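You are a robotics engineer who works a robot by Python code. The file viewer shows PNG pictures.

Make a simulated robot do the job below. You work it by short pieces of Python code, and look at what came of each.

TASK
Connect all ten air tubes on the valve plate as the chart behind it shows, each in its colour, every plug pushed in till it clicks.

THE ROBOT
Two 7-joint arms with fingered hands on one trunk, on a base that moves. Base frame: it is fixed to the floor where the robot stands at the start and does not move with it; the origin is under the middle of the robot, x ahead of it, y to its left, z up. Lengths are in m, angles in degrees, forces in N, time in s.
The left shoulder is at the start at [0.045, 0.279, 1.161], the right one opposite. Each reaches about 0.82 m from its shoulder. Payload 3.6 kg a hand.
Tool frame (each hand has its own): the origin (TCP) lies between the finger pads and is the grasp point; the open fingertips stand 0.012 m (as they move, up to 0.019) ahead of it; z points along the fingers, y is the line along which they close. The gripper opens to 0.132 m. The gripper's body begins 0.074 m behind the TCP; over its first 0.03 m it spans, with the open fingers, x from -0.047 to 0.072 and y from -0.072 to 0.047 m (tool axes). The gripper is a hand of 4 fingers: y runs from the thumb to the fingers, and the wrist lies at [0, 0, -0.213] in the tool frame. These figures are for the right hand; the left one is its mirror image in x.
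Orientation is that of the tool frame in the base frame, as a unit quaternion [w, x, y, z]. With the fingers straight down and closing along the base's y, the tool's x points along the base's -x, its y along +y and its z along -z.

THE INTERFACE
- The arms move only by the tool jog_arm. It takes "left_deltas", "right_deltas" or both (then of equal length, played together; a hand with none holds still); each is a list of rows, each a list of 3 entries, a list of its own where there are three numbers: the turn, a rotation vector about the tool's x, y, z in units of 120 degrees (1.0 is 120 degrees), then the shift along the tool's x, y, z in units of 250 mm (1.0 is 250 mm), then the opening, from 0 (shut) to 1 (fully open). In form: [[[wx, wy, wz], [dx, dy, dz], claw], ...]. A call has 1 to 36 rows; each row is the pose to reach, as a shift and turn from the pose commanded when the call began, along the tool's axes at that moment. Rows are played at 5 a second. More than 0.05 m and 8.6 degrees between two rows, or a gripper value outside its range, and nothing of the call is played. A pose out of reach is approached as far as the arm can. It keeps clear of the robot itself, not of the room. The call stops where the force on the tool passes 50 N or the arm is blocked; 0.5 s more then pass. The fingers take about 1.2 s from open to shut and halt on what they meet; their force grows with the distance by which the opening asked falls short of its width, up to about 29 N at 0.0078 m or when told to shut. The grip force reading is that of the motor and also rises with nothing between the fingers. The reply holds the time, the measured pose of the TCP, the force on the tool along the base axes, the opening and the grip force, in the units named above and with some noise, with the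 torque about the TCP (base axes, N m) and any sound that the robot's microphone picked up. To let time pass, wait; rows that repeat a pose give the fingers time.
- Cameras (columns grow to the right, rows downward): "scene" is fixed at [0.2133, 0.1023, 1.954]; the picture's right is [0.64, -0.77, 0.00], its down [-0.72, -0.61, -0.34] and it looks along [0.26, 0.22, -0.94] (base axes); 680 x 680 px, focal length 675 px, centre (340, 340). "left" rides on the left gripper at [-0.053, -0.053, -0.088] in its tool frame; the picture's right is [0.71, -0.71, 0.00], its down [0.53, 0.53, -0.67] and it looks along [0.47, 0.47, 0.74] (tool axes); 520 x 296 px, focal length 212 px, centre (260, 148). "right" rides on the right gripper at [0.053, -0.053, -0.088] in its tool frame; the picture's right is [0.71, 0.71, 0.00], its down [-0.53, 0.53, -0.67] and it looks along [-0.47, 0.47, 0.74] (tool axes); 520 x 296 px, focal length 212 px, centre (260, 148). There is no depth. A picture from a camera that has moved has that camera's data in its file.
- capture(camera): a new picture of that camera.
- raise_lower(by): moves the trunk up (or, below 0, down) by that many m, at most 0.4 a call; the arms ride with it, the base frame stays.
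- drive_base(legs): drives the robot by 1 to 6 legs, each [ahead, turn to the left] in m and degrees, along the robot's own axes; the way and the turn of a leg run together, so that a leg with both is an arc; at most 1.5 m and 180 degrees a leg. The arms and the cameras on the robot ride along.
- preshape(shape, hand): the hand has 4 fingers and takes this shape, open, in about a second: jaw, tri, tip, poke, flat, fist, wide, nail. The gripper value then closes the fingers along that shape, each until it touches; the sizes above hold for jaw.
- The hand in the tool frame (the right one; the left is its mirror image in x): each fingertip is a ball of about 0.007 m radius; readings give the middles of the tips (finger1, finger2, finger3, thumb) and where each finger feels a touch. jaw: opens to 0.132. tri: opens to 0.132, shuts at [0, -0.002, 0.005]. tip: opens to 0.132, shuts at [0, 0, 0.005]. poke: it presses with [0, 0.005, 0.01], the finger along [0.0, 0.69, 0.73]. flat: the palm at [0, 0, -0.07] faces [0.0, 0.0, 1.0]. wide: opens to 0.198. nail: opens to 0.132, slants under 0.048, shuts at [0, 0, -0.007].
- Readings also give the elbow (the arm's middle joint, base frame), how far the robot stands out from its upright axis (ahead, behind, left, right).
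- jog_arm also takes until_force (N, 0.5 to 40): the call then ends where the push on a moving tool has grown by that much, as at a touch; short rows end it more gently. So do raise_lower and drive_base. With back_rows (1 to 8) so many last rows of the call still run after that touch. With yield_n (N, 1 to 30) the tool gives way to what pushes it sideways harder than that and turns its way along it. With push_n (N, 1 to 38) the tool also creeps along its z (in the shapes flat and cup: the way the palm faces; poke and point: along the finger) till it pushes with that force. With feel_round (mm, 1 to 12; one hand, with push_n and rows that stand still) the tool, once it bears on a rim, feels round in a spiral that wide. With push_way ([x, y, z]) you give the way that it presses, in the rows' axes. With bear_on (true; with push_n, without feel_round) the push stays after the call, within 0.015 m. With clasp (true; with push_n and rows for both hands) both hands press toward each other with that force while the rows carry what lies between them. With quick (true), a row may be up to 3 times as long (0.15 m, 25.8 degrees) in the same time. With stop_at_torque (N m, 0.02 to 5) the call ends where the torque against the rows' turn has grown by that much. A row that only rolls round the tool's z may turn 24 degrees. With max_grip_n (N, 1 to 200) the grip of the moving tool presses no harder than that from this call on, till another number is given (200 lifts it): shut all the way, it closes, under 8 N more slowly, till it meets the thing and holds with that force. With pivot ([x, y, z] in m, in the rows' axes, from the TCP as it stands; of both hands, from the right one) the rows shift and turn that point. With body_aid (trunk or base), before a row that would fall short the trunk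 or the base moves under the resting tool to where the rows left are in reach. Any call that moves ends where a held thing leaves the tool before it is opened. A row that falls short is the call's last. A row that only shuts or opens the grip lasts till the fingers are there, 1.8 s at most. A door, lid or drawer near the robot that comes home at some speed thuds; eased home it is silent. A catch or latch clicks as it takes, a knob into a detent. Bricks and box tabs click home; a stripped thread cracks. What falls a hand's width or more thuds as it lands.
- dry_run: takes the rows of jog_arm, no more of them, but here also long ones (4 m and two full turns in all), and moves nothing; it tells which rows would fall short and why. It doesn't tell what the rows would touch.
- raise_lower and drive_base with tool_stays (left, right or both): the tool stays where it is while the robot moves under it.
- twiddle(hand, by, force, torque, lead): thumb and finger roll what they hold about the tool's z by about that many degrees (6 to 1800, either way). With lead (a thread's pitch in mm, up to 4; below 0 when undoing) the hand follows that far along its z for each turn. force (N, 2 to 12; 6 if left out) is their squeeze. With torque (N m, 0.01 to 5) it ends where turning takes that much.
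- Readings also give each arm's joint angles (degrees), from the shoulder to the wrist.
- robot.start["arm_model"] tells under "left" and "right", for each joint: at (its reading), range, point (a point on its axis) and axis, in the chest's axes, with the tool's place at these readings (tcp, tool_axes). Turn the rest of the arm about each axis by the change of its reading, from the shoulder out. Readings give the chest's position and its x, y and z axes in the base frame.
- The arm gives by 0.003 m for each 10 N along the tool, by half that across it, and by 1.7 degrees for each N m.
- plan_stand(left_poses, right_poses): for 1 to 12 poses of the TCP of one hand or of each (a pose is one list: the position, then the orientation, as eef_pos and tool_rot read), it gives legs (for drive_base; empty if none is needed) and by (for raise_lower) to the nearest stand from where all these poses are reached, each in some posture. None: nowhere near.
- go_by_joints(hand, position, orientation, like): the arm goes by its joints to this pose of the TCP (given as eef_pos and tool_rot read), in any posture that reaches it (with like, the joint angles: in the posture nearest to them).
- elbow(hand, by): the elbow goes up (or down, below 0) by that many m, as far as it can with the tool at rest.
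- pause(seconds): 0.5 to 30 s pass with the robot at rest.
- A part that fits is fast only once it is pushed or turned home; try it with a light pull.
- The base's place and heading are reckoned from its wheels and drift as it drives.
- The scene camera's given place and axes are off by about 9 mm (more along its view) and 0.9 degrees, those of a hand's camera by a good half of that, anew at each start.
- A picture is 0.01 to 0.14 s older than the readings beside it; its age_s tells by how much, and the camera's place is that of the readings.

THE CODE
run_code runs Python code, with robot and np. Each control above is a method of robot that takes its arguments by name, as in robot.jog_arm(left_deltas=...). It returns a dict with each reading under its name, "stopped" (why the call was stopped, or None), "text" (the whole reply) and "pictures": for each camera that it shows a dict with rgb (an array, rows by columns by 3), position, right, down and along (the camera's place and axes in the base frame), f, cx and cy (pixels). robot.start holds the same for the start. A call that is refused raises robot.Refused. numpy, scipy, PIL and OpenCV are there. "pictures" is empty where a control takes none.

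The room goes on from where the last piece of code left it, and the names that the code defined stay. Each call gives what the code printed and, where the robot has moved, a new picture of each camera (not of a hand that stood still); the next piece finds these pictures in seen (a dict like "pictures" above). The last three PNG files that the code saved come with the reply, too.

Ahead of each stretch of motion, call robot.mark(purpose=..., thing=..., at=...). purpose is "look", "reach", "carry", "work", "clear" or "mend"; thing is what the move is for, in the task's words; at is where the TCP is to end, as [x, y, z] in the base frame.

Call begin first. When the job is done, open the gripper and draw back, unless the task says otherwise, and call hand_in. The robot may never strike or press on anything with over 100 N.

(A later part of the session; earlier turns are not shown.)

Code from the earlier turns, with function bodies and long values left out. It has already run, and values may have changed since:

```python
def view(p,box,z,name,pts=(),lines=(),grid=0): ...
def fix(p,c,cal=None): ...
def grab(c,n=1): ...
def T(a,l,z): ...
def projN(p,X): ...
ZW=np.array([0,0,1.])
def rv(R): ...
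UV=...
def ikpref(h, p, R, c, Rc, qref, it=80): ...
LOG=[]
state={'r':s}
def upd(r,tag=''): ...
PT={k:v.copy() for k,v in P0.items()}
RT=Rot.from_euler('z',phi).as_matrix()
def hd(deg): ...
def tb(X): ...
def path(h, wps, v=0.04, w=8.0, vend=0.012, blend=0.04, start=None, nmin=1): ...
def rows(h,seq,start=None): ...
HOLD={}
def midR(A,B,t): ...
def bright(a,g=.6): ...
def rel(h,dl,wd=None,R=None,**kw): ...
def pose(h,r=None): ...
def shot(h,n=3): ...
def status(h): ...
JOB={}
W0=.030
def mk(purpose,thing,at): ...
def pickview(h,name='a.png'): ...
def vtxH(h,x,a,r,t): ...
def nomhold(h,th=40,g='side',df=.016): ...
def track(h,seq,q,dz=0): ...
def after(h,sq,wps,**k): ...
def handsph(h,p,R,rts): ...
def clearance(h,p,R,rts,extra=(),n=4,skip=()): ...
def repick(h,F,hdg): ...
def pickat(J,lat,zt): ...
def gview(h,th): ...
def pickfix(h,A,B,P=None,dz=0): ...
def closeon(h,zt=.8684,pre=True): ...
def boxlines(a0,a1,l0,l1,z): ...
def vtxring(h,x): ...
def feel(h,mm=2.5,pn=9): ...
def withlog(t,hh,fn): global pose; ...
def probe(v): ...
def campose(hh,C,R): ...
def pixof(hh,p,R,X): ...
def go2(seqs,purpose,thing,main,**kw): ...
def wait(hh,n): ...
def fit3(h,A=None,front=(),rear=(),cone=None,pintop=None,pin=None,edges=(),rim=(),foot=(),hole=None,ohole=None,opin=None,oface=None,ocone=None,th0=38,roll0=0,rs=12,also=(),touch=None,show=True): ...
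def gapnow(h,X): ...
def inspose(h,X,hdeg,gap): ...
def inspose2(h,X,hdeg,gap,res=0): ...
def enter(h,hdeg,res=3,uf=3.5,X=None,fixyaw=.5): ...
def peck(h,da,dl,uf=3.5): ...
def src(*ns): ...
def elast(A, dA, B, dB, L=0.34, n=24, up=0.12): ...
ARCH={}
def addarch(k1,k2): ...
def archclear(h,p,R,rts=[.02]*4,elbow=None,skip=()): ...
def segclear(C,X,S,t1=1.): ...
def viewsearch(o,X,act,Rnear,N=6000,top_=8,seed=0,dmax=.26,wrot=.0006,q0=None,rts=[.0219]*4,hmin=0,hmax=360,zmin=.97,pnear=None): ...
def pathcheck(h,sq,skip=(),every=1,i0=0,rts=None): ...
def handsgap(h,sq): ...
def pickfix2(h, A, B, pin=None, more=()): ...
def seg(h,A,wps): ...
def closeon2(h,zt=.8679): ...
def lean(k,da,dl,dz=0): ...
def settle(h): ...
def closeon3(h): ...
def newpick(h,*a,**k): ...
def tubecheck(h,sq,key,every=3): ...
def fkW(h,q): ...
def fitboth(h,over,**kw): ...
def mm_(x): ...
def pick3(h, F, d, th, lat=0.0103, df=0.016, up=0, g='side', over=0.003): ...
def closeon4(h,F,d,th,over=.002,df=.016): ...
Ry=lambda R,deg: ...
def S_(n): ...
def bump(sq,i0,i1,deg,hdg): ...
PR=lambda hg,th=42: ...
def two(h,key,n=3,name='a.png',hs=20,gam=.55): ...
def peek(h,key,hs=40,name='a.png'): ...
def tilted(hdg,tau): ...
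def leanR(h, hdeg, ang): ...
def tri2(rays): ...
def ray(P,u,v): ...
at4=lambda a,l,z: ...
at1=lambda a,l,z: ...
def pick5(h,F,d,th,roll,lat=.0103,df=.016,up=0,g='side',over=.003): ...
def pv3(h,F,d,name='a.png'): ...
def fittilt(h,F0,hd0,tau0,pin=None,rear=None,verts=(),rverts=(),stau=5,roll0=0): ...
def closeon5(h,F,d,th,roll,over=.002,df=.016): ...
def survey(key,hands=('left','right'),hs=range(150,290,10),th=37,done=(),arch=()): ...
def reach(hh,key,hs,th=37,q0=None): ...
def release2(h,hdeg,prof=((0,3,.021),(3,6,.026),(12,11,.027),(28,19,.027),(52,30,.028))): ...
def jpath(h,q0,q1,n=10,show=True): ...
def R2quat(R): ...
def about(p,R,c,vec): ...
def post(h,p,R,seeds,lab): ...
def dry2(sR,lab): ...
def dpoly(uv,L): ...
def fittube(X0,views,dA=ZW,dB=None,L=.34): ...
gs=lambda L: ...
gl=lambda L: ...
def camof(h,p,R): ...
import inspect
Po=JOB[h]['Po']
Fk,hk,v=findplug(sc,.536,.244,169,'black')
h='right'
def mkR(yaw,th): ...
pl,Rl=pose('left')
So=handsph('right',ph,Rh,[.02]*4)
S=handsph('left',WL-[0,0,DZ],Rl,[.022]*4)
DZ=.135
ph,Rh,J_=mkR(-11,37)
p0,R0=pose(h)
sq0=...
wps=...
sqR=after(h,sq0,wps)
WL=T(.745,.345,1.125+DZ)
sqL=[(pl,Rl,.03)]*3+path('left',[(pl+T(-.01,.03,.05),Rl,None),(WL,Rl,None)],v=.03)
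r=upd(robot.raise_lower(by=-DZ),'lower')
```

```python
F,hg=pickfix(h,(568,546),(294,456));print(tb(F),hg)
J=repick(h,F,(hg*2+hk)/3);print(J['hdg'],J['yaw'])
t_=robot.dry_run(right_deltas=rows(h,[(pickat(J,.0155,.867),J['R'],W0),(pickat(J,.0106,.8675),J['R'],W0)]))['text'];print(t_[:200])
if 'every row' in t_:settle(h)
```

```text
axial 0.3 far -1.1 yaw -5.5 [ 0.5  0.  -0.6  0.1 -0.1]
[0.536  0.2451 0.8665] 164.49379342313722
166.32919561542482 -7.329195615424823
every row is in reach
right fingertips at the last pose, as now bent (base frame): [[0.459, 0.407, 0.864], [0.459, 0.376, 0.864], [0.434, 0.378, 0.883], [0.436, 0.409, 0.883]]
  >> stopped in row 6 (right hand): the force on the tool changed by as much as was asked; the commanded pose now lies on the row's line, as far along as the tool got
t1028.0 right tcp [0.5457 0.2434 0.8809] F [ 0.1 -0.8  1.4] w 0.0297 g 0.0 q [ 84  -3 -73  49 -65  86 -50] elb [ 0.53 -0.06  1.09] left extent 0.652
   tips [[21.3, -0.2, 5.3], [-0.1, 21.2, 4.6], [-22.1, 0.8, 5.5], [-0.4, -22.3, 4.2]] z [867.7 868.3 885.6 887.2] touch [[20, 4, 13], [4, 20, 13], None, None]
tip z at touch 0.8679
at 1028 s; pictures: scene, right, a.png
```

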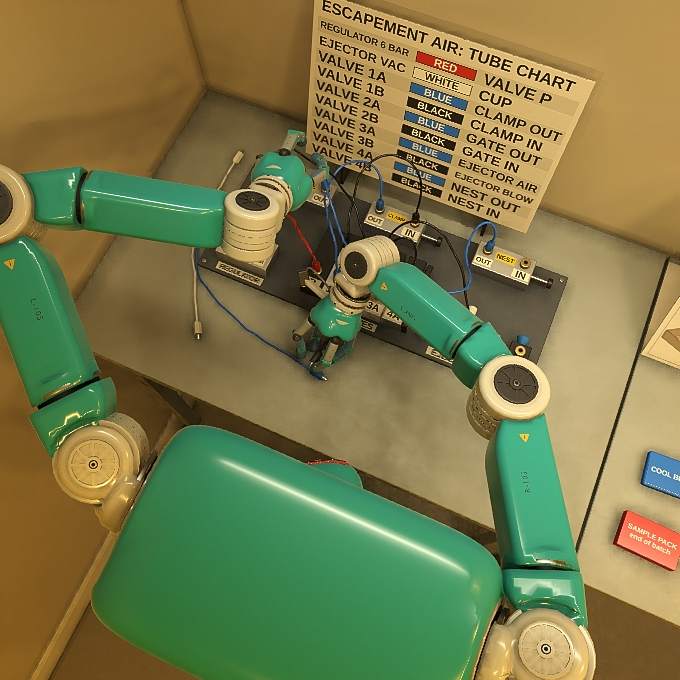

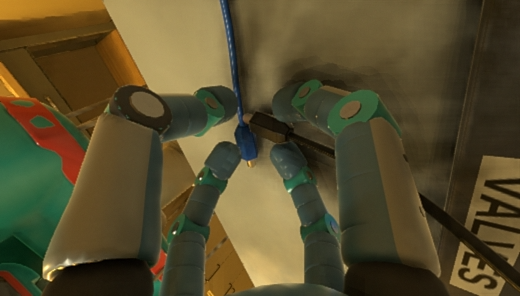

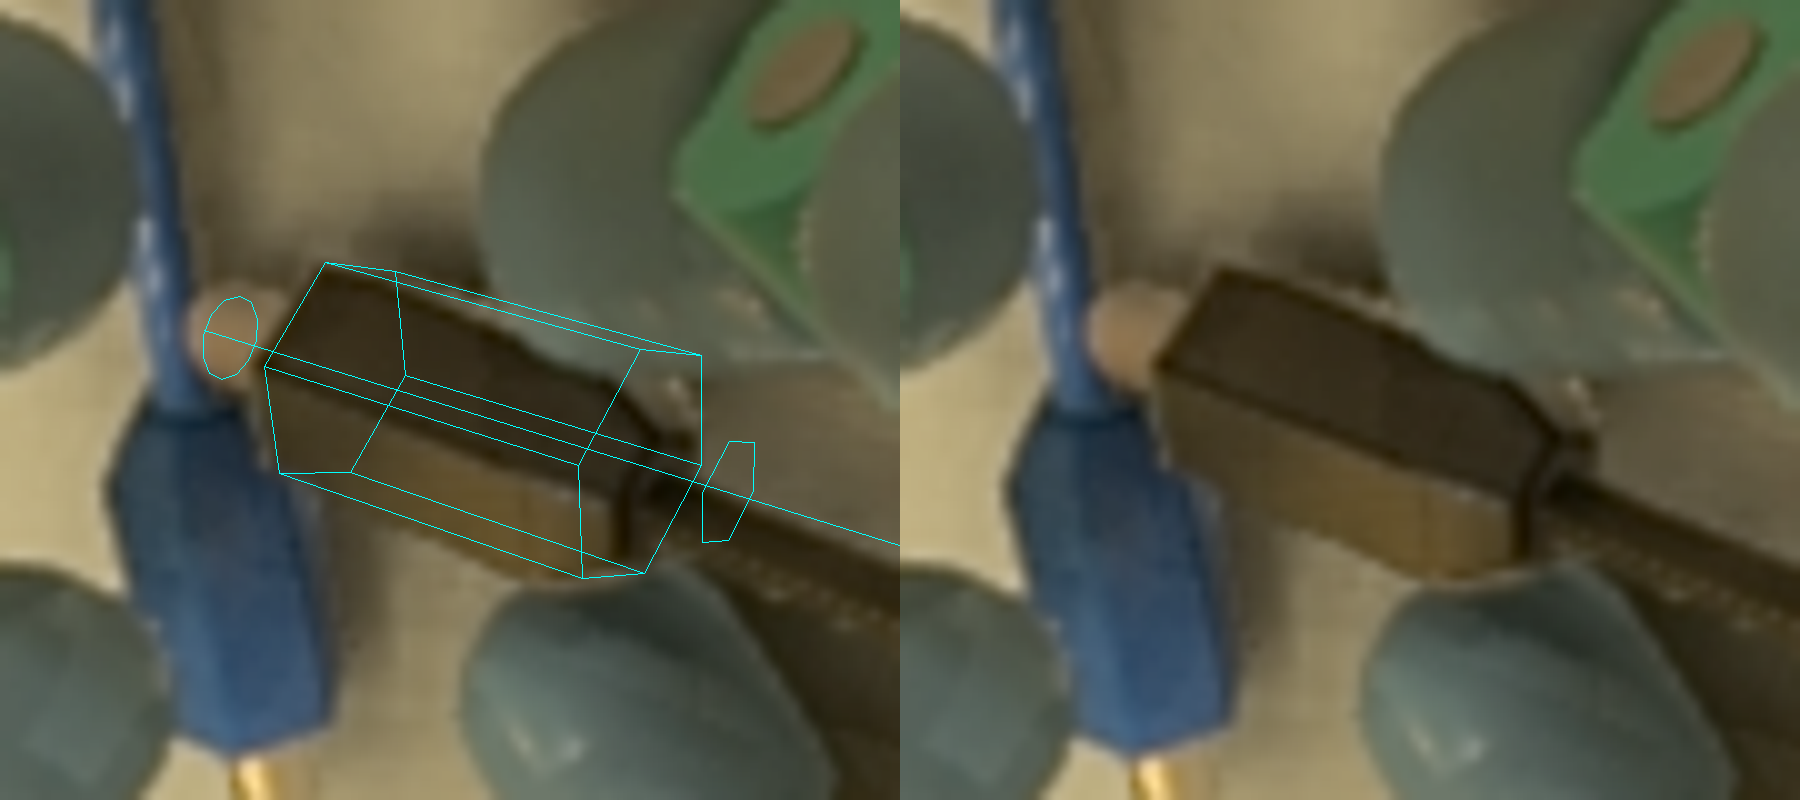

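```python
F,hg=pickfix(h,(535,582),(268,468));print(tb(F),hg)
J['df']=.0152
J=repick(h,F,hg);print(J['hdg'],J['yaw'])
r=closeon3(h)
```

```text
axial 1.7 far 0.3 yaw -2.1 [ 1.  -0.  -1.3  0.2 -0.1]
[0.5343 0.2452 0.8665] 164.2180375670276
164.2180375670276 -5.218037567027608
t1044.2 right tcp [0.5441 0.2424 0.8785] F [0.  0.1 0.4] w 0.0244 g 6.5 q [ 84  -3 -73  49 -65  86 -49] elb [ 0.53 -0.06  1.08] left extent 0.652
   tips [[13.5, -1.2, 2.4], [-0.3, 17.1, 3.5], [-9.1, 0.9, -0.3], [-0.3, -13.5, 1.3]] z [871.3 868.5 882.2 883.3] touch [[10, 3, 3], [3, 14, 4], None, None]
at 1045 s; pictures: scene, right, a.png
```

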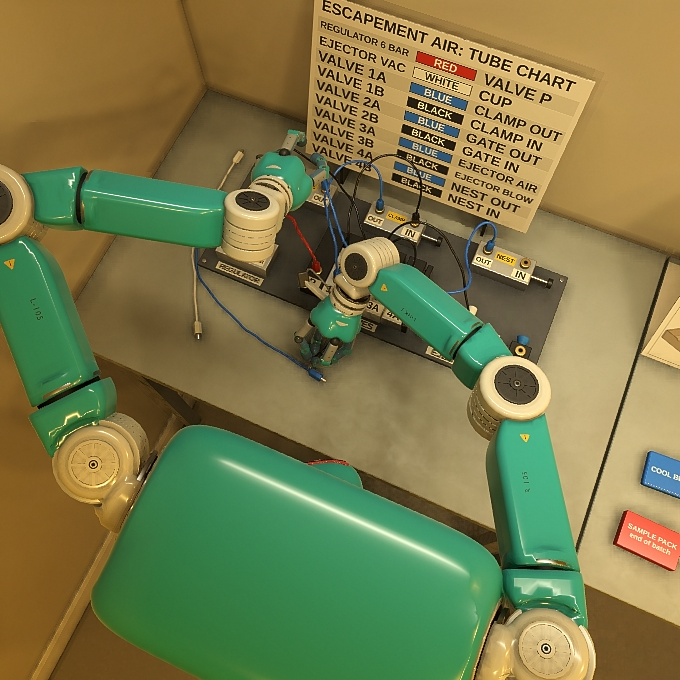

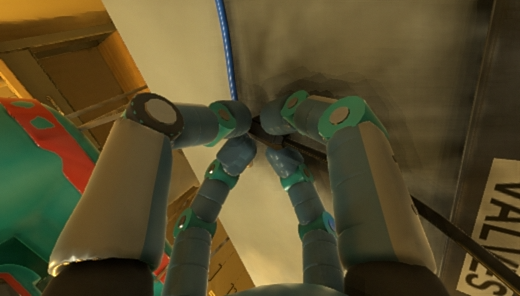

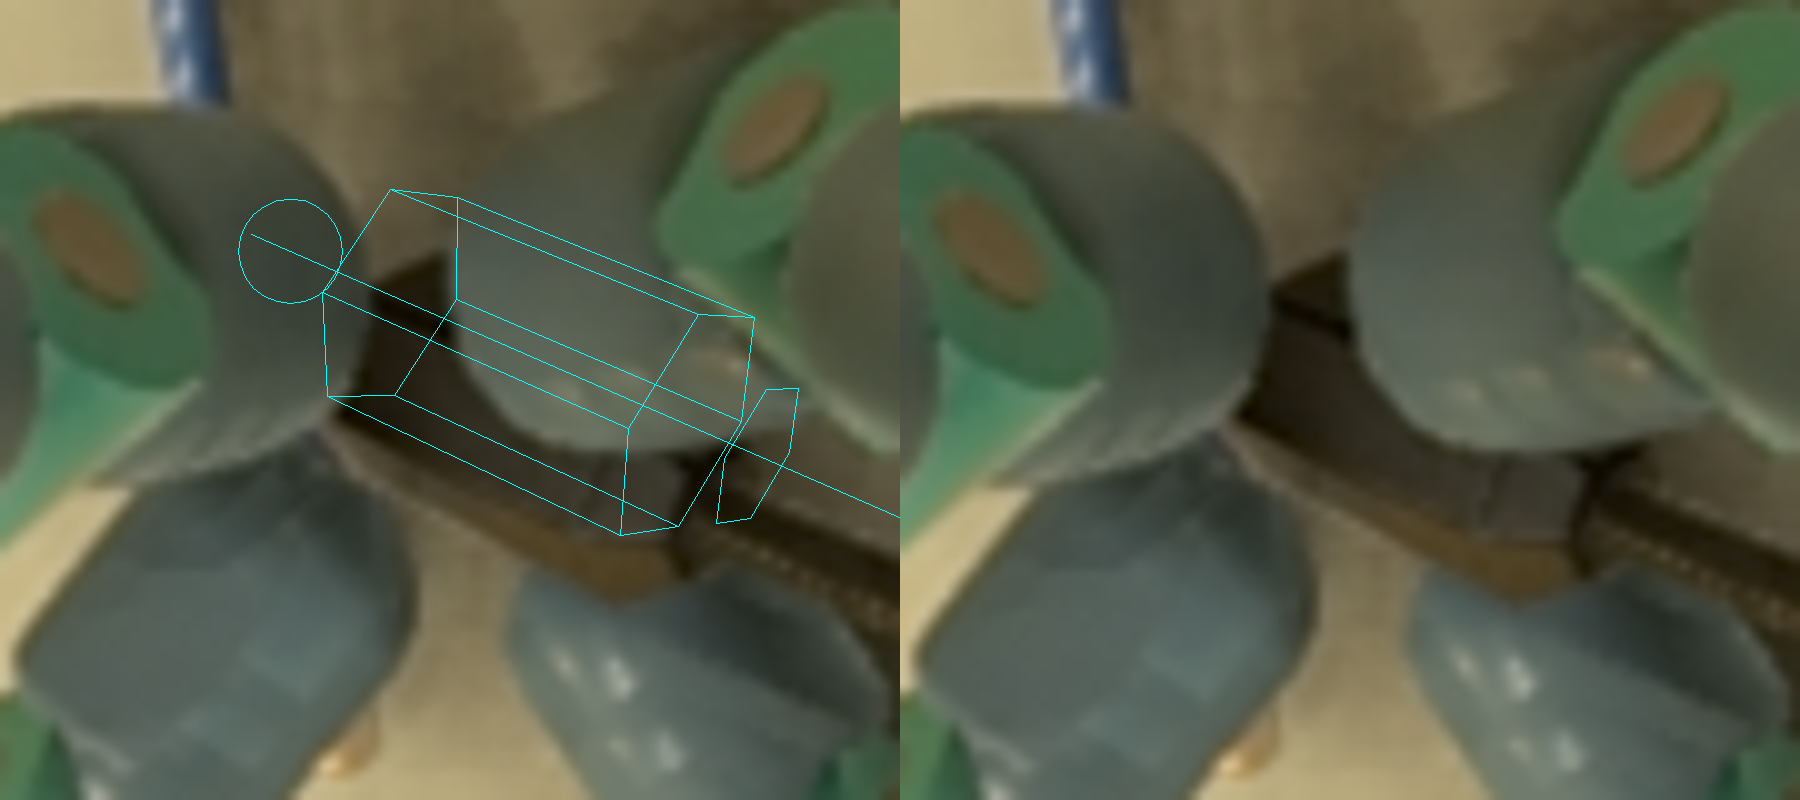

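```python
p0,R0=pose(h)
mk('carry','black tube, plug to NEST IN',p0+[0,0,.15])
r=rel(h,[(0,0,3),(0,-1,9),(0,-2,16)],max_grip_n=9);status(h)
ok=r['right_touch'][0] is not None and r['right_touch'][1] is not None
if ok:
    r=upd(robot.raise_lower(by=.135),'raise');print(r['stopped']);status('right');status('left')
gview(h,32)
```

```text
t1046.7 right tcp [0.543  0.2408 0.895 ] F [-0.8 -0.2 -0.4] w 0.0239 g 9.2 q [ 85  -2 -72  52 -64  86 -48] elb [ 0.54 -0.06  1.09] left extent 0.652
   tips [[12.1, 0.5, 2.1], [-0.3, 17.1, 3.5], [-8.1, -0.4, -0.1], [-0.2, -11.1, 1.0]] z [887.9 885.1 898.7 898.9] touch [[9, 3, 2], [2, 15, 4], None, None]
None
t1049.3 right tcp [0.5437 0.2409 1.0286] F [-0.2 -0.3 -0.1] w 0.0239 g 9.1 q [ 84  -3 -72  49 -64  88 -49] elb [ 0.53 -0.06  1.23] left extent 0.65
   tips [[12.1, 0.5, 2.1], [-0.3, 17.1, 3.5], [-8.1, -0.4, -0.1], [-0.2, -11.1, 1.0]] z [1021.5 1018.7 1032.3 1032.6] touch [[8, 3, 2], [3, 14, 4], None, None]
t1049.3 left tcp [0.7455 0.344  1.2588] F [-0.6 -0.2  0.4] w 0.03 g 0.1 q [ 106   71  -90  124 -131   74 -172] elb [0.44 0.58 1.42] left extent 0.65
   tips [[-22.0, -0.6, 5.2], [-0.1, 20.5, 5.9], [21.4, 0.8, 5.0], [0.1, -20.7, 4.7]] z [1237.2 1256.7 1274.5 1255.4] touch []
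at 1051 s; pictures: scene, right, left, a.png
```

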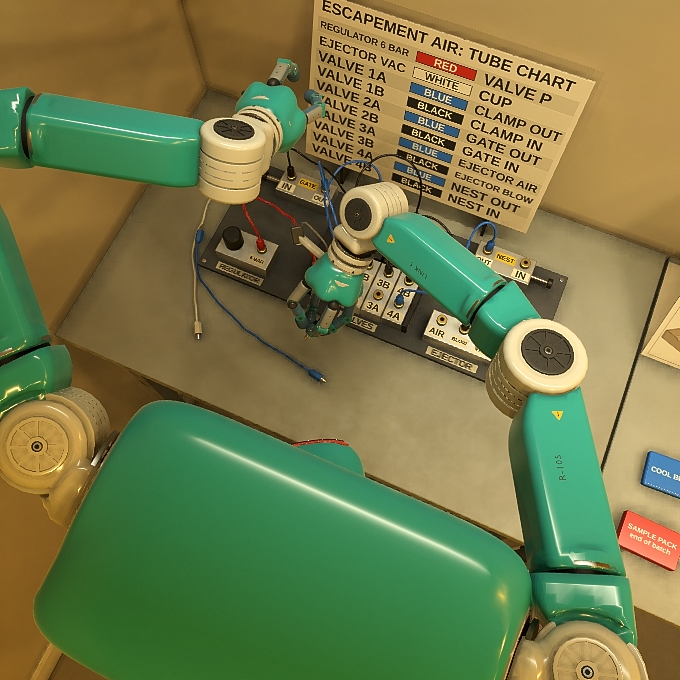

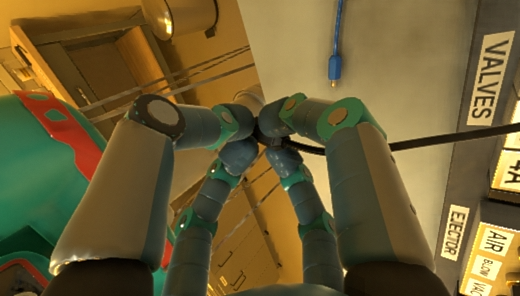

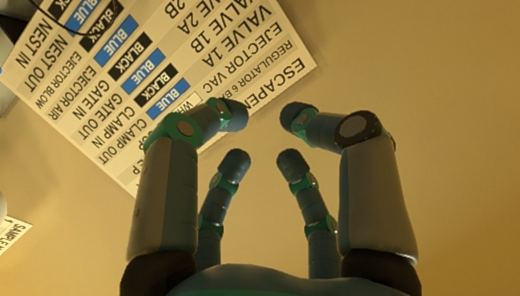

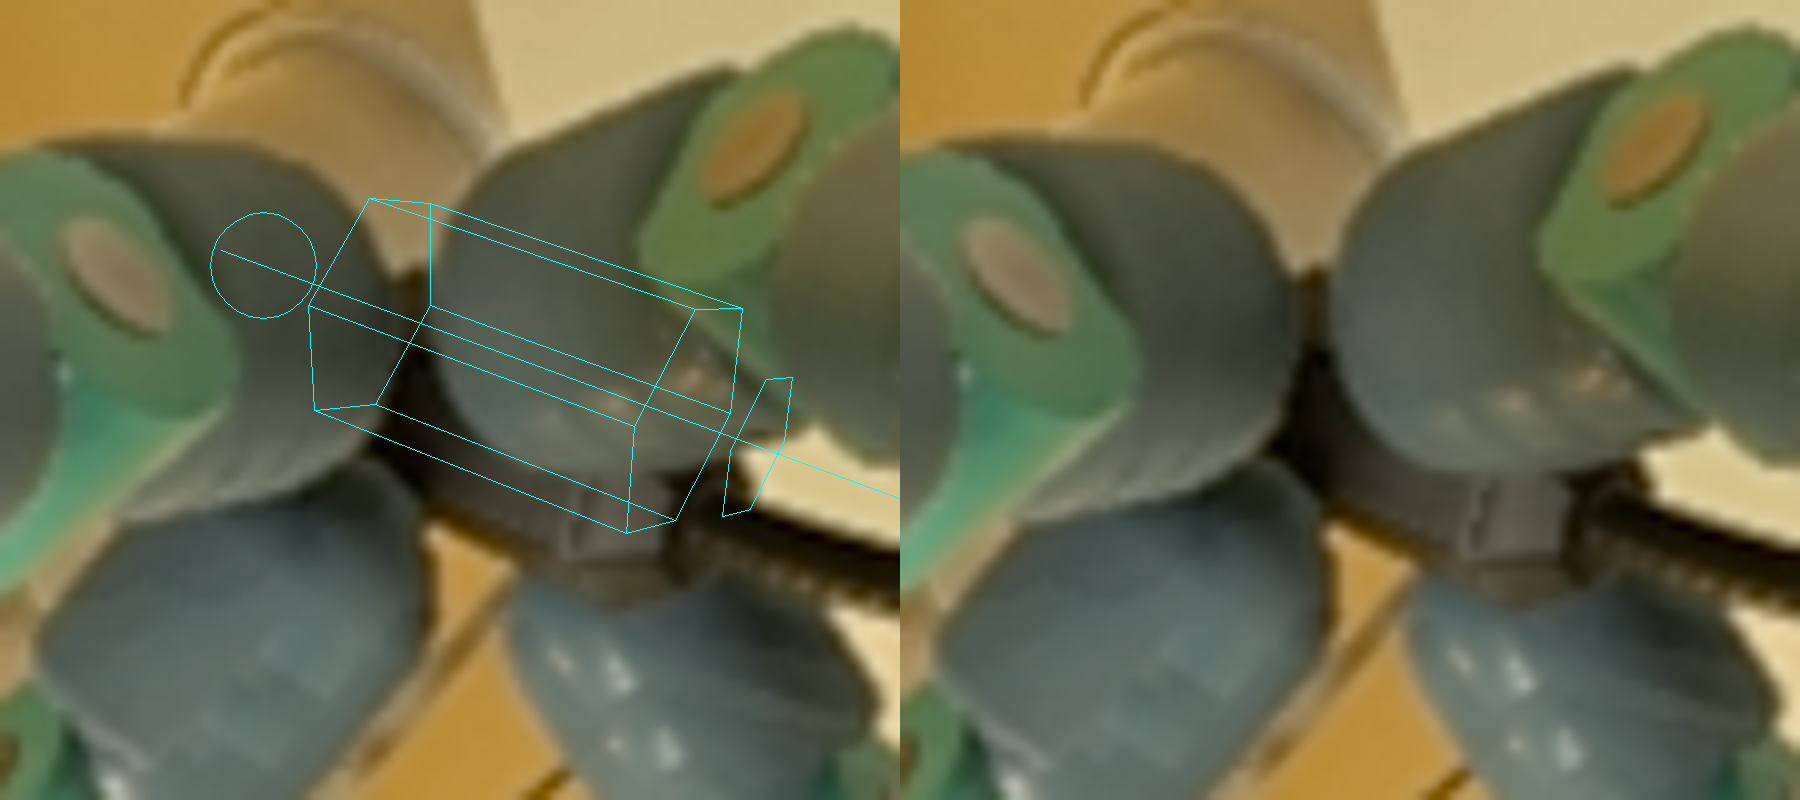

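```python
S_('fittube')
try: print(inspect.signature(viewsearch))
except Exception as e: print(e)
sc=fix(grab('scene',3),'scene')
print([ (i,list(LOG[i][1]['pictures'].keys())) for i in range(len(LOG)-8,len(LOG))])
Pr=fix(shot('right',2),'right');Pl=fix(shot('left',2),'left')
view(dict(rgb=bright(np.asarray(sc['rgb']),.75)),(280,130,560,370),4,'a.png',lines=[projN(sc,ARCH[k])[0] for k in (('A4','NO'),('B3','BLOW'))])
```

```text
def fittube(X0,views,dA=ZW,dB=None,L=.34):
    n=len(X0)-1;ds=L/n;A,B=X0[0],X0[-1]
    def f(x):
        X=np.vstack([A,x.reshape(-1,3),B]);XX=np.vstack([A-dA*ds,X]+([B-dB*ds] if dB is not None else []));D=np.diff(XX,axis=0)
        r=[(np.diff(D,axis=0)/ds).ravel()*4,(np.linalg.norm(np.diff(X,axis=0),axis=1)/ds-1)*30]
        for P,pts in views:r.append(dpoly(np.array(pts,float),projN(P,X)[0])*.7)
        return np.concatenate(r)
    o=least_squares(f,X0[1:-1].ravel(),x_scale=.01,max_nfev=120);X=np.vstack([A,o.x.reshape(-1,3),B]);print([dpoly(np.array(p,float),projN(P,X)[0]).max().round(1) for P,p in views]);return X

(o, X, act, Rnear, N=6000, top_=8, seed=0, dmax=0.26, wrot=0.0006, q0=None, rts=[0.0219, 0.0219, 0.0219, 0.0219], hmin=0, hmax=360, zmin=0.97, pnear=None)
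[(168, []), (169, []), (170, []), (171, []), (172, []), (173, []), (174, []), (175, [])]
at 1054 s; pictures: a.png
```

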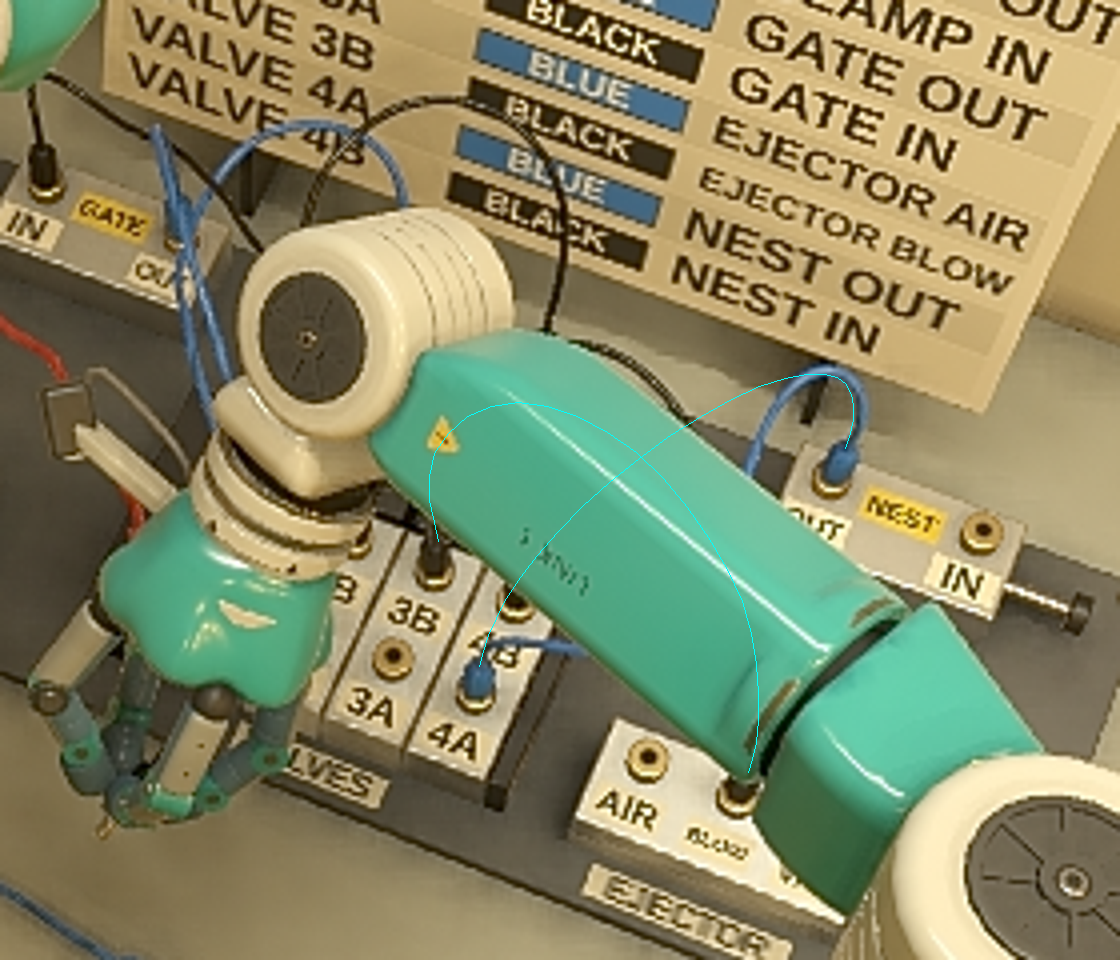

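```python
g4=lambda L,x0=280,y0=180,z=4:[(x0+u/z,y0+v/z) for u,v in L]
X0=ARCH['A4','NO'].copy()
wp=np.array([[.681,.147,.93],[.683,.135,.96],[.683,.085,.985],[.70,.035,.99],[.76,.04,1.0],[.81,.055,1.0],[.838,.047,.975],[.834,.043,.933]])@RT.T
s_=np.r_[0,np.cumsum(np.linalg.norm(np.diff(wp,axis=0),axis=1))];X0=np.stack([np.interp(np.linspace(0,s_[-1],25),s_,wp[:,k]) for k in range(3)],1)
Xb=fittube(X0,[(sc,g4([(505,442),(560,448),(640,452),(700,445),(740,430),(752,390),(742,340),(738,290),(755,230),(790,185),(830,172),(857,195),(858,225)])),(Po,[(0,43),(40,41),(80,48),(110,58),(128,70),(124,80),(113,84),(100,80)])],dA=ZW,dB=ZW)
print((Xb@RT).round(3)[::2])
Xk=fittube(ARCH['B3','BLOW'],[(sc,g4([(700,280),(730,370),(742,450),(752,540)])+[(423.75,215.5),(435,219.5),(445,227.5)]),(Po,[(0,103),(50,98),(100,100),(140,85),(170,55),(178,20),(178,0)])],dA=ZW,dB=ZW)
print((Xk@RT).round(3)[::2])
view(dict(rgb=bright(np.asarray(sc['rgb']),.75)),(280,130,560,370),4,'a.png',lines=[projN(sc,X)[0] for X in (Xb,Xk)])
```

```text
[np.float64(4.2), np.float64(5.9)]
[[0.681 0.147 0.93 ]
 [0.684 0.137 0.956]
 [0.685 0.113 0.971]
 [0.692 0.086 0.976]
 [0.707 0.062 0.975]
 [0.732 0.053 0.97 ]
 [0.758 0.064 0.966]
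 [0.782 0.079 0.968]
 [0.804 0.076 0.985]
 [0.831 0.07  0.988]
 [0.852 0.069 0.97 ]
 [0.855 0.056 0.946]
 [0.834 0.043 0.933]]
[np.float64(0.4), np.float64(0.7)]
[[0.727 0.185 0.93 ]
 [0.735 0.187 0.957]
 [0.748 0.188 0.982]
 [0.764 0.182 1.005]
 [0.776 0.165 1.023]
 [0.779 0.14  1.034]
 [0.77  0.113 1.034]
 [0.754 0.094 1.021]
 [0.736 0.075 1.011]
 [0.717 0.059 0.997]
 [0.7   0.045 0.979]
 [0.687 0.034 0.957]
 [0.68  0.029 0.93 ]]
at 1054 s; pictures: a.png
```

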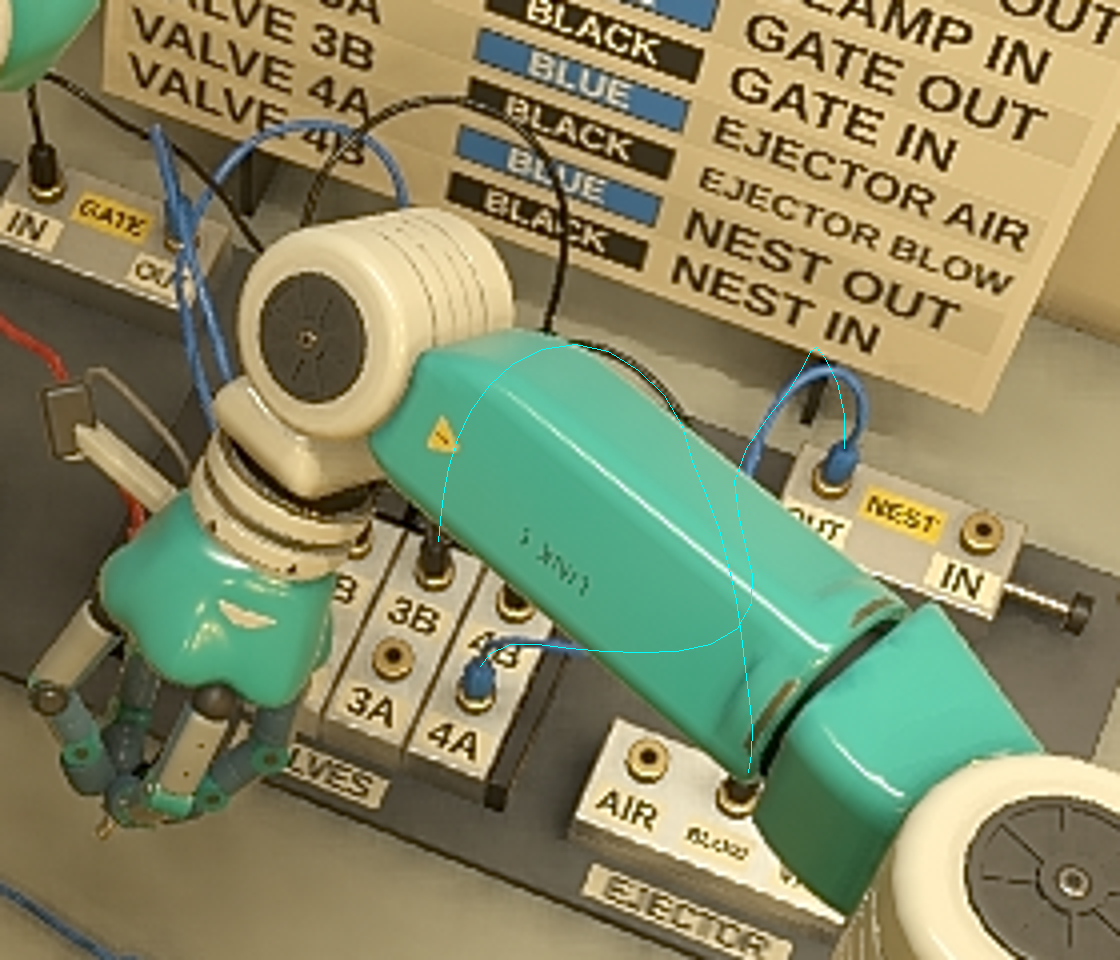

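```python
ARCH['A4','NO']=Xb;ARCH['B3','BLOW']=Xk;ARCH.pop(('B4','tr'),None)
r=state['r'];c_=np.array(r['chest position']);Rc_=np.array(r['chest axes']).T
h='right';HOLD[h]=nomhold(h,34);HOLD[h]['x'][4]=0
# the plug sits about 3 mm deeper in the fingers
nH=np.sin(np.radians(34))*UV[h,'side']-np.cos(np.radians(34))*ZW
HOLD[h]['F']=HOLD[h]['F']+nH*.003
for hg in (205,215,222,228):
    pH,RH=inspose2(h,PT['NI'],hg,.008,5)
    post(h,pH,RH,[[66,32,-79,69,-111,25,-124]],str(hg))
    print('   ',clearance(h,pH-[0,0,.018],RH,[.013,.013,.004,.006],n=3,skip=('NI',)),archclear(h,pH-[0,0,.018],RH,[.013,.013,.004,.006])[:2])
```

```text
205 [53, 37, -65, 82, -152, 38, -86] z1.14 m11 | [65, 40, -85, 82, -156, 33, -65] z1.19 m8 | [79, 38, -107, 82, -165, 27, -37] z1.25 m0
    [('nest', 4.7, 'f4.1.0'), ('NO', 36.6, 'f1.1.0'), ('plate', 38.2, 'f4.1.0')] [('A4-NO', 23, 'cam'), ('B3-BLOW', 25, 'cam')]
215 [51, 37, -61, 79, -135, 32, -112] z1.13 m28 | [65, 42, -85, 79, -141, 22, -86] z1.19 m22 | [78, 40, -107, 79, -166, 15, -44] z1.25 m-1
    [('nest', 4.7, 'f4.1.0'), ('plate', 38.2, 'f4.1.0'), ('NO', 39.3, 'f1.1.0')] [('B3-BLOW', 38, 'cam'), ('A4-NO', 42, 'cam')]
222 [49, 36, -56, 75, -119, 32, -135] z1.12 m37 | [64, 42, -83, 76, -117, 17, -115] z1.19 m46 | [78, 40, -108, 75, -163, 5, -51] z1.25 m1
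    [('nest', 4.7, 'f4.1.0'), ('plate', 38.2, 'f4.1.0'), ('NO', 41.5, 'f1.1.0')] [('B3-BLOW', 48, 'cam'), ('A4-NO', 48, 'f1.1.0')]
228 [52, 37, -59, 71, -102, 30, -151] z1.14 m20 | [64, 42, -82, 72, -89, 17, -148] z1.19 m24 | [77, 41, -107, 71, -26, 4, -193] z1.24 m-20
    [('nest', 4.7, 'f4.1.0'), ('plate', 38.2, 'f4.1.0'), ('NO', 43.4, 'f1.1.0')] [('A4-NO', 50, 'f1.1.0'), ('B3-BLOW', 59, 'cam')]
at 1054 s; pictures: none, as the robot has not moved
```

```python
import dis
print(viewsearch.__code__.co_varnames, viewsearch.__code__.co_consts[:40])
ins=list(dis.get_instructions(viewsearch))
for i,x in enumerate(ins):
    if x.argval=='act' or (isinstance(x.argval,tuple) and 'act' in x.argval): print([ (y.opname,y.argval) for y in ins[max(0,i-2):i+9]])
```

```text
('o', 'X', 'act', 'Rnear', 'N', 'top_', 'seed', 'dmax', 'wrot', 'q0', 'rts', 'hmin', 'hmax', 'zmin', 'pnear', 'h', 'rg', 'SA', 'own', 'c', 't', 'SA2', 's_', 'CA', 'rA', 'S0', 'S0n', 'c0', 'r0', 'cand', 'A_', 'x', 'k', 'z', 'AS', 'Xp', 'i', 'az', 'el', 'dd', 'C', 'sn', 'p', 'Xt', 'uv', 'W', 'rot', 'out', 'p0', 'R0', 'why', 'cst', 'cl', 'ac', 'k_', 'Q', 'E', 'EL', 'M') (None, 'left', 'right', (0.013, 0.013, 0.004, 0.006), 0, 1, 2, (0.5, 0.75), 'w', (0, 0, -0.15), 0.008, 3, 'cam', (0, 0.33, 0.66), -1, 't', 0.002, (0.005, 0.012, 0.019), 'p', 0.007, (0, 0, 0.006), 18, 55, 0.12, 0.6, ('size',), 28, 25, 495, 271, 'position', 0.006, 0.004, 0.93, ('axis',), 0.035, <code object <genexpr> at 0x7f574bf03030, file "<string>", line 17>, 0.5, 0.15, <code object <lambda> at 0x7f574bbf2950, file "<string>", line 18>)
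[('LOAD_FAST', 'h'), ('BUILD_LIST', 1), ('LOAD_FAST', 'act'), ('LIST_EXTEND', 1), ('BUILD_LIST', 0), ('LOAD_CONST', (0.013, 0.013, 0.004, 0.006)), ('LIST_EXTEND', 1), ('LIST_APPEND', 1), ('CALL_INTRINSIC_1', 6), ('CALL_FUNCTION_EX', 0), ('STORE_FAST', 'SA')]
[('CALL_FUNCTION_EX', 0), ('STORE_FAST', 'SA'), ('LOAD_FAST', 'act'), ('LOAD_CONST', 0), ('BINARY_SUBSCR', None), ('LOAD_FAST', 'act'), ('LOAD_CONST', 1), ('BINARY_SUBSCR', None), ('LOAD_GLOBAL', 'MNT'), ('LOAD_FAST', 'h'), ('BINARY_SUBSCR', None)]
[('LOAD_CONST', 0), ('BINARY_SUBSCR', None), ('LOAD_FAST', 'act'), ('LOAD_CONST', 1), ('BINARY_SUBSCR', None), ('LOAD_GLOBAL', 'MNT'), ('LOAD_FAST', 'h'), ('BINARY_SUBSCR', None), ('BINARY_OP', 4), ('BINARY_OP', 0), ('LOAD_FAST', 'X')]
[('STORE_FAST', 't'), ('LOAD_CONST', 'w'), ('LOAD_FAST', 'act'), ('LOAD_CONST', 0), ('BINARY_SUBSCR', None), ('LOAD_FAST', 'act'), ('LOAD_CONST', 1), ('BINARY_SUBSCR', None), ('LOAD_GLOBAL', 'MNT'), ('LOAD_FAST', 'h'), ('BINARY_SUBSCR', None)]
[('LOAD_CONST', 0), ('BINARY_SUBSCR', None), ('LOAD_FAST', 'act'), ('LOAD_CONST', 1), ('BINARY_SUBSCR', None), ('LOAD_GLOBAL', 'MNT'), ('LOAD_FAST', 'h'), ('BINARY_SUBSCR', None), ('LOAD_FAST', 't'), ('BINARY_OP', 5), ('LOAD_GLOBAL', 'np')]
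at 1054 s; pictures: none, as the robot has not moved
```

```python
pH,RH=inspose2(h,PT['NI'],212,.009,6)
wp=np.array([[.727,.147,.93],[.725,.135,.965],[.722,.10,.995],[.73,.06,1.01],[.77,.02,1.015],[.81,-.012,1.0],[.832,-.025,.975],[.834,-.025,.95]])@RT.T
s_=np.r_[0,np.cumsum(np.linalg.norm(np.diff(wp,axis=0),axis=1))];print(s_[-1]);ARCH['B4','NI']=np.stack([np.interp(np.linspace(0,s_[-1],25),s_,wp[:,k]) for k in range(3)],1)
pl,Rl=pose('left');ql=np.array(state['r']['left_joint angles'])
cvNI=viewsearch('left',PT['NI'],(pH,RH),[Rl],N=30000,hmin=92,hmax=150,q0=np.array([107,24,-112,95,-137,71,-144.]),dmax=.32)
for i,(p,R) in enumerate(cvNI):
    C=camof('left',p,R);v=tb(C-PT['NI'])
    q,e,P_=ikpref('left',p,R,c_,Rc_,ql,80)
    print(i,tb(p).round(3),'cam',tb(C).round(3),'az %.0f el %.0f d %.3f'%(np.degrees(np.arctan2(v[1],v[0])),np.degrees(np.arcsin(v[2]/np.linalg.norm(v))),np.linalg.norm(v)),'z',tb(R[:,2]).round(2),q.round(),'elb',tb(P_[3]).round(2),archclear('left',p,R,[.022]*4,P_[3])[:2],clearance('left',p,R,[.022]*4,n=1),'turn %.0f'%np.degrees(np.linalg.norm(rv(Rl.T@R))))
```

```text
0.2977059864110443
0 cost 0.241 az 124 el 35 d 0.223 rot 3 [ 27. 101.] tcp [0.841 0.093 1.034] z [ 0.83  0.15 -0.54] ('chart', 21.4, 'f3.0.0') ('B3-BLOW', 13, 'f1.2.5') [  96    6 -109   62 -134   64 -156] [0.54 0.28 1.29]
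1 cost 0.253 az 127 el 39 d 0.218 rot 8 [40. 29.] tcp [0.841 0.072 1.05 ] z [ 0.83  0.04 -0.56] ('chart', 21.4, 'f3.0.0') ('B3-BLOW', 19, 'cam') [  99    8 -109   65 -133   59 -151] [0.54 0.29 1.3 ]
2 cost 0.288 az 124 el 28 d 0.269 rot 19 [ 29. 208.] tcp [0.812 0.144 1.038] z [ 0.88  0.32 -0.36] ('chart', 52.6, 'f3.0.0') ('B3-BLOW', 13, 'f1.1.5') [  95    8 -112   73 -144   83 -157] [0.55 0.3  1.28]
3 cost 0.344 az 122 el 36 d 0.277 rot 23 [114.  46.] tcp [0.803 0.089 1.076] z [ 0.83 -0.23 -0.51] ('chart', 60.4, 'f3.0.0') ('B3-BLOW', 12, 'f1.1.5') [ 103   23 -112   91 -151   51 -151] [0.55 0.36 1.35]
4 cost 0.371 az 128 el 44 d 0.298 rot 26 [39. 32.] tcp [0.794 0.071 1.128] z [ 0.93 -0.11 -0.35] ('chart', 73.0, 'f3.0.0') ('B3-BLOW', 60, 'f1.1.5') [ 109   17 -112   92 -150   67 -155] [0.54 0.32 1.37]
5 cost 0.376 az 128 el 41 d 0.292 rot 24 [47. 75.] tcp [0.794 0.084 1.109] z [ 0.94 -0.01 -0.33] ('chart', 73.1, 'f3.0.0') ('B3-BLOW', 38, 'f1.1.2') [ 106   15 -113   90 -150   73 -156] [0.54 0.31 1.35]
6 cost 0.387 az 127 el 41 d 0.283 rot 19 [119.  27.] tcp [0.809 0.095 1.082] z [ 0.71 -0.12 -0.69] ('chart', 48.4, 'f3.1.0') ('B3-BLOW', 28, 'f1.1.0') [ 107   22 -110   82 -122   48 -154] [0.55 0.35 1.37]
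7 cost 0.413 az 128 el 41 d 0.302 rot 16 [95. 45.] tcp [0.79  0.091 1.106] z [ 0.85 -0.08 -0.52] ('chart', 72.7, 'f3.0.0') ('B3-BLOW', 39, 'f1.1.0') [ 109   21 -111   92 -139   61 -154] [0.54 0.34 1.38]
1018 candidates {'chart': 597, 'B3-BLOW': 190, 'B4-NI': 6, 'ik': 79, 'A2': 1, 'CI': 2, 'A4-NO': 2, 'B1-CI': 12, 'A2-GO': 3, 'REG-P': 1, 'B2-GI': 1}
0 [0.841 0.093 1.034] cam [0.731 0.126 1.035] az 124 el 35 d 0.223 z [ 0.83  0.15 -0.54] [  86.    8.  -92.   62. -148.   72. -166.] elb [0.55 0.31 1.25] [('B3-BLOW', 13, 'f1.2.5'), ('A4-NO', 14, 'f1.1.0')] [('chart', 21.4, 'f3.0.0')] turn 3
1 [0.841 0.072 1.05 ] cam [0.732 0.109 1.047] az 127 el 39 d 0.218 z [ 0.83  0.04 -0.56] [  88.   10.  -92.   65. -146.   67. -161.] elb [0.55 0.31 1.26] [('B3-BLOW', 19, 'cam'), ('A4-NO', 26, 'f1.1.0')] [('chart', 21.3, 'f3.0.0')] turn 8
2 [0.812 0.144 1.038] cam [0.701 0.172 1.033] az 124 el 28 d 0.269 z [ 0.88  0.32 -0.36] [  82.   11.  -94.   73. -161.   90. -170.] elb [0.55 0.33 1.23] [('B3-BLOW', 14, 'f1.1.5'), ('B4-NI', 32, 'palm')] [('chart', 52.6, 'f3.0.0')] turn 19
3 [0.803 0.089 1.076] cam [0.716 0.165 1.071] az 122 el 36 d 0.277 z [ 0.83 -0.23 -0.51] [  87.   27.  -92.   91. -156.   59. -170.] elb [0.55 0.4  1.28] [('B3-BLOW', 12, 'f1.1.5'), ('B4-NI', 49, 'f1.2.0')] [('chart', 60.3, 'f3.0.0')] turn 23
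4 [0.794 0.071 1.128] cam [0.705 0.143 1.117] az 128 el 44 d 0.298 z [ 0.93 -0.11 -0.35] [  94.   21.  -94.   92. -160.   75. -172.] elb [0.56 0.36 1.31] [('B3-BLOW', 60, 'f1.1.5'), ('B4-NI', 81, 'f1.2.0')] [('chart', 73.0, 'f3.0.0')] turn 26
5 [0.794 0.084 1.109] cam [0.699 0.149 1.1  ] az 128 el 41 d 0.292 z [ 0.94 -0.01 -0.33] [  91.   19.  -95.   90. -161.   80. -172.] elb [0.56 0.35 1.29] [('B3-BLOW', 38, 'f1.1.2'), ('B4-NI', 67, 'f1.2.0')] [('chart', 73.0, 'f3.0.0')] turn 24
6 [0.809 0.095 1.082] cam [0.706 0.146 1.094] az 127 el 41 d 0.283 z [ 0.71 -0.12 -0.69] [  93.   24.  -90.   82. -132.   61. -166.] elb [0.56 0.38 1.31] [('B3-BLOW', 28, 'f1.1.0'), ('B4-NI', 62, 'f1.1.8')] [('chart', 48.3, 'f3.1.0')] turn 19
7 [0.79  0.091 1.106] cam [0.694 0.154 1.107] az 128 el 41 d 0.302 z [ 0.85 -0.08 -0.52] [  93.   24.  -92.   92. -148.   72. -170.] elb [0.56 0.38 1.31] [('B3-BLOW', 39, 'f1.1.0'), ('B4-NI', 71, 'f1.1.8')] [('chart', 72.6, 'f3.0.0')] turn 16
at 1054 s; pictures: none, as the robot has not moved
```

```python
XNI=ARCH.pop(('B4','NI'))
pv_,Rv_=cvNI[6];pv_=pv_+T(-.004,.004,.006)
wps=[(T(.57,.17,1.07),PR(180,28),0),(T(.64,.095,1.10),PR(210,12),0),(T(.73,.055,1.11),PR(230,-8),0),(T(.80,.01,1.075),PR(226,-30),0),(pH+T(0,0,.04),midR(RH,PR(220,-40),.3),0),(pH,RH,0)]
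sqR=path(h,wps,v=.032,w=6.5)
Q,E,EL,M=track(h,sqR,np.array(state['r'][h+'_joint angles']))
for i in range(0,len(sqR),2):print(i,tb(sqR[i][0]).round(3),Q[i].round(),E[i].round(4),EL[i].round(2),archclear(h,*sqR[i][:2],[.013,.013,.004,.006],T(*EL[i]))[:2])
pathcheck(h,sqR,skip=('NI',));tubecheck(h,sqR,'B4',3)
sqL=path('left',[(T(.775,.20,1.18),midR(Rl,Rv_,.55),None),(pv_+T(-.005,.018,.028),Rv_,None),(pv_,Rv_,None)],v=.04)
pathcheck('left',sqL)
n0=len(sqR)-len(sqL)+2
sqL2=[(pl,Rl,.03)]*n0+sqL;sqR2=sqR+[sqR[-1]]*(len(sqL2)-len(sqR))
for i in range(0,len(sqL2),2):
    So=handsph('right',*sqR2[i][:2],[.013]*4);S=handsph('left',*sqL2[i][:2],[.022]*4)
    print(i,round(min(np.linalg.norm(a[1]-b[1])-a[2]-b[2] for a in S for b in So),3),end='; ')
print(robot.dry_run(right_deltas=rows(h,sqR2),left_deltas=rows('left',sqL2))['text'][:400])
```

```text
0 [0.549 0.226 1.037] [ 85.  -2. -72.  50. -64.  90. -52.] 0.0 [ 0.53 -0.06  1.24] [('REG-P', 93, 'cam'), ('A1-CO', 97, 'cam')]
2 [0.564 0.187 1.06 ] [ 88.   3. -73.  56. -66.  96. -60.] 0.0 [ 0.54 -0.08  1.26] [('A2-GO', 111, 'f1.2.0'), ('A1-CO', 117, 'f1.2.0')]
4 [0.585 0.154 1.076] [ 91.   7. -74.  60. -69.  99. -70.] 0.0 [ 0.55 -0.1   1.28] [('A4-NO', 122, 'f2.1.0'), ('A2-GO', 123, 'f1.2.0')]
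6 [0.611 0.126 1.087] [ 93.  12. -75.  64. -73.  99. -82.] 0.0 [ 0.55 -0.12  1.3 ] [('A4-NO', 116, 'f2.1.0'), ('B3-BLOW', 119, 'f2.2.0')]
8 [0.637 0.099 1.098] [ 94.  17. -76.  69. -77.  98. -93.] 0.0 [ 0.55 -0.14  1.31] [('B3-BLOW', 106, 'f2.1.0'), ('A4-NO', 115, 'f2.0.0')]
10 [0.676 0.079 1.104] [  94.   23.  -76.   72.  -81.   92. -105.] 0.0 [ 0.56 -0.17  1.32] [('B3-BLOW', 91, 'f2.0.0'), ('A4-NO', 114, 'f2.0.0')]
12 [0.716 0.061 1.108] [  92.   28.  -75.   74.  -86.   85. -117.] 0.0 [ 0.55 -0.2   1.32] [('B3-BLOW', 83, 'f2.0.0'), ('A4-NO', 120, 'f4.0.0')]
14 [0.758 0.037 1.096] [  87.   35.  -74.   78.  -91.   73. -122.] 0.0 [ 0.55 -0.25  1.3 ] [('B3-BLOW', 75, 'f1.0.0'), ('A4-NO', 110, 'f2.0.0')]
16 [0.797 0.011 1.074] [  80.   40.  -73.   81.  -98.   59. -123.] 0.0 [ 0.54 -0.28  1.27] [('B3-BLOW', 86, 'f1.0.8'), ('A4-NO', 90, 'f1.0.0')]
18 [ 0.816 -0.012  1.021] [  70.   43.  -73.   84. -113.   44. -113.] 0.0 [ 0.52 -0.31  1.23] [('A4-NO', 69, 'f1.0.2'), ('B3-BLOW', 82, 'cam')]
20 [ 0.827 -0.029  0.97 ] [  62.   42.  -73.   83. -131.   34. -100.] 0.0 [ 0.5  -0.32  1.19] [('B3-BLOW', 51, 'cam'), ('A4-NO', 62, 'cam')]
22 [ 0.827 -0.03   0.94 ] [  58.   40.  -73.   80. -141.   30.  -94.] 0.0 [ 0.5  -0.32  1.16] [('B3-BLOW', 37, 'cam'), ('A4-NO', 42, 'cam')]
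right 23 rows; err 0.0000 margin 15 elbow l -0.32..-0.06 [(24.2, 'nest', 'f4.1.0', 22), (37, 'B3-BLOW', 'cam', 22), (42, 'A4-NO', 'cam', 22), (44.6, 'NO', 'f1.0.5', 22), (47.0, 'chart', 'f2.1.0', 17), (57.7, 'plate', 'f4.1.0', 22)]
0 [0.549 0.226 1.037] span 0.206 len 0.340 min radius 0.059 top 1.084 [('REG-P', 133), ('A1-CO', 113), ('B1-CI', 106), ('A2-GO', 88), ('B2-GI', 76), ('B3-BLOW', 37), ('A4-NO', 45)]
3 [0.572 0.169 1.07 ] span 0.194 len 0.340 min radius 0.057 top 1.105 [('REG-P', 159), ('A1-CO', 122), ('B1-CI', 95), ('A2-GO', 88), ('B2-GI', 76), ('B3-BLOW', 21), ('A4-NO', 45)]
6 [0.611 0.126 1.087] span 0.183 len 0.340 min radius 0.055 top 1.117 [('REG-P', 159), ('A1-CO', 122), ('B1-CI', 73), ('A2-GO', 88), ('B2-GI', 76), ('B3-BLOW', 9), ('A4-NO', 45)]
9 [0.656 0.088 1.102] span 0.185 len 0.340 min radius 0.056 top 1.129 [('REG-P', 155), ('A1-CO', 107), ('B1-CI', 56), ('A2-GO', 88), ('B2-GI', 71), ('B3-BLOW', 5), ('A4-NO', 45)]
12 [0.716 0.061 1.108] span 0.194 len 0.340 min radius 0.060 top 1.138 [('REG-P', 141), ('A1-CO', 101), ('B1-CI', 55), ('A2-GO', 77), ('B2-GI', 63), ('B3-BLOW', 19), ('A4-NO', 45)]
15 [0.778 0.024 1.086] span 0.206 len 0.340 min radius 0.065 top 1.134 [('REG-P', 153), ('A1-CO', 122), ('B1-CI', 85), ('A2-GO', 85), ('B2-GI', 74), ('B3-BLOW', 34), ('A4-NO', 45)]
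18 [ 0.816 -0.012  1.021] span 0.207 len 0.340 min radius 0.076 top 1.100 [('REG-P', 159), ('A1-CO', 122), ('B1-CI', 113), ('A2-GO', 88), ('B2-GI', 76), ('B3-BLOW', 31), ('A4-NO', 45)]
21 [ 0.827 -0.03   0.952] span 0.206 len 0.340 min radius 0.090 top 1.062 [('REG-P', 159), ('A1-CO', 122), ('B1-CI', 113), ('A2-GO', 88), ('B2-GI', 76), ('B3-BLOW', 15), ('A4-NO', 45)]
left 10 rows; err 0.0000 margin 1 elbow l 0.38..0.56 [(30, 'B3-BLOW', 'f1.1.0', 9), (52.3, 'chart', 'f3.1.0', 9), (78, 'A4-NO', 'f1.0.0', 9), (80, 'B1-CI', 'f4.1.0', 7), (122, 'A2-GO', 'cam', 6), (126, 'A1-CO', 'f4.1.0', 4)]
0 0.082; 2 0.079; 4 0.087; 6 0.102; 8 0.124; 10 0.159; 12 0.185; 14 0.22; 16 0.207; 18 0.184; 20 0.159; 22 0.124; 24 0.097; every row is in reach
left fingertips at the last pose, as now bent (base frame): [[0.729, 0.323, 1.071], [0.75, 0.313, 1.091], [0.755, 0.34, 1.1], [0.735, 0.351, 1.081]]
right fingertips at the last pose, as now bent (base frame): [[0.798, 0.225, 0.946], [0.816, 0.215, 0.947], [0.801, 0.207, 0.937], [0.791, 0.216, 0.934]]
at 1056 s; pictures: scene
```

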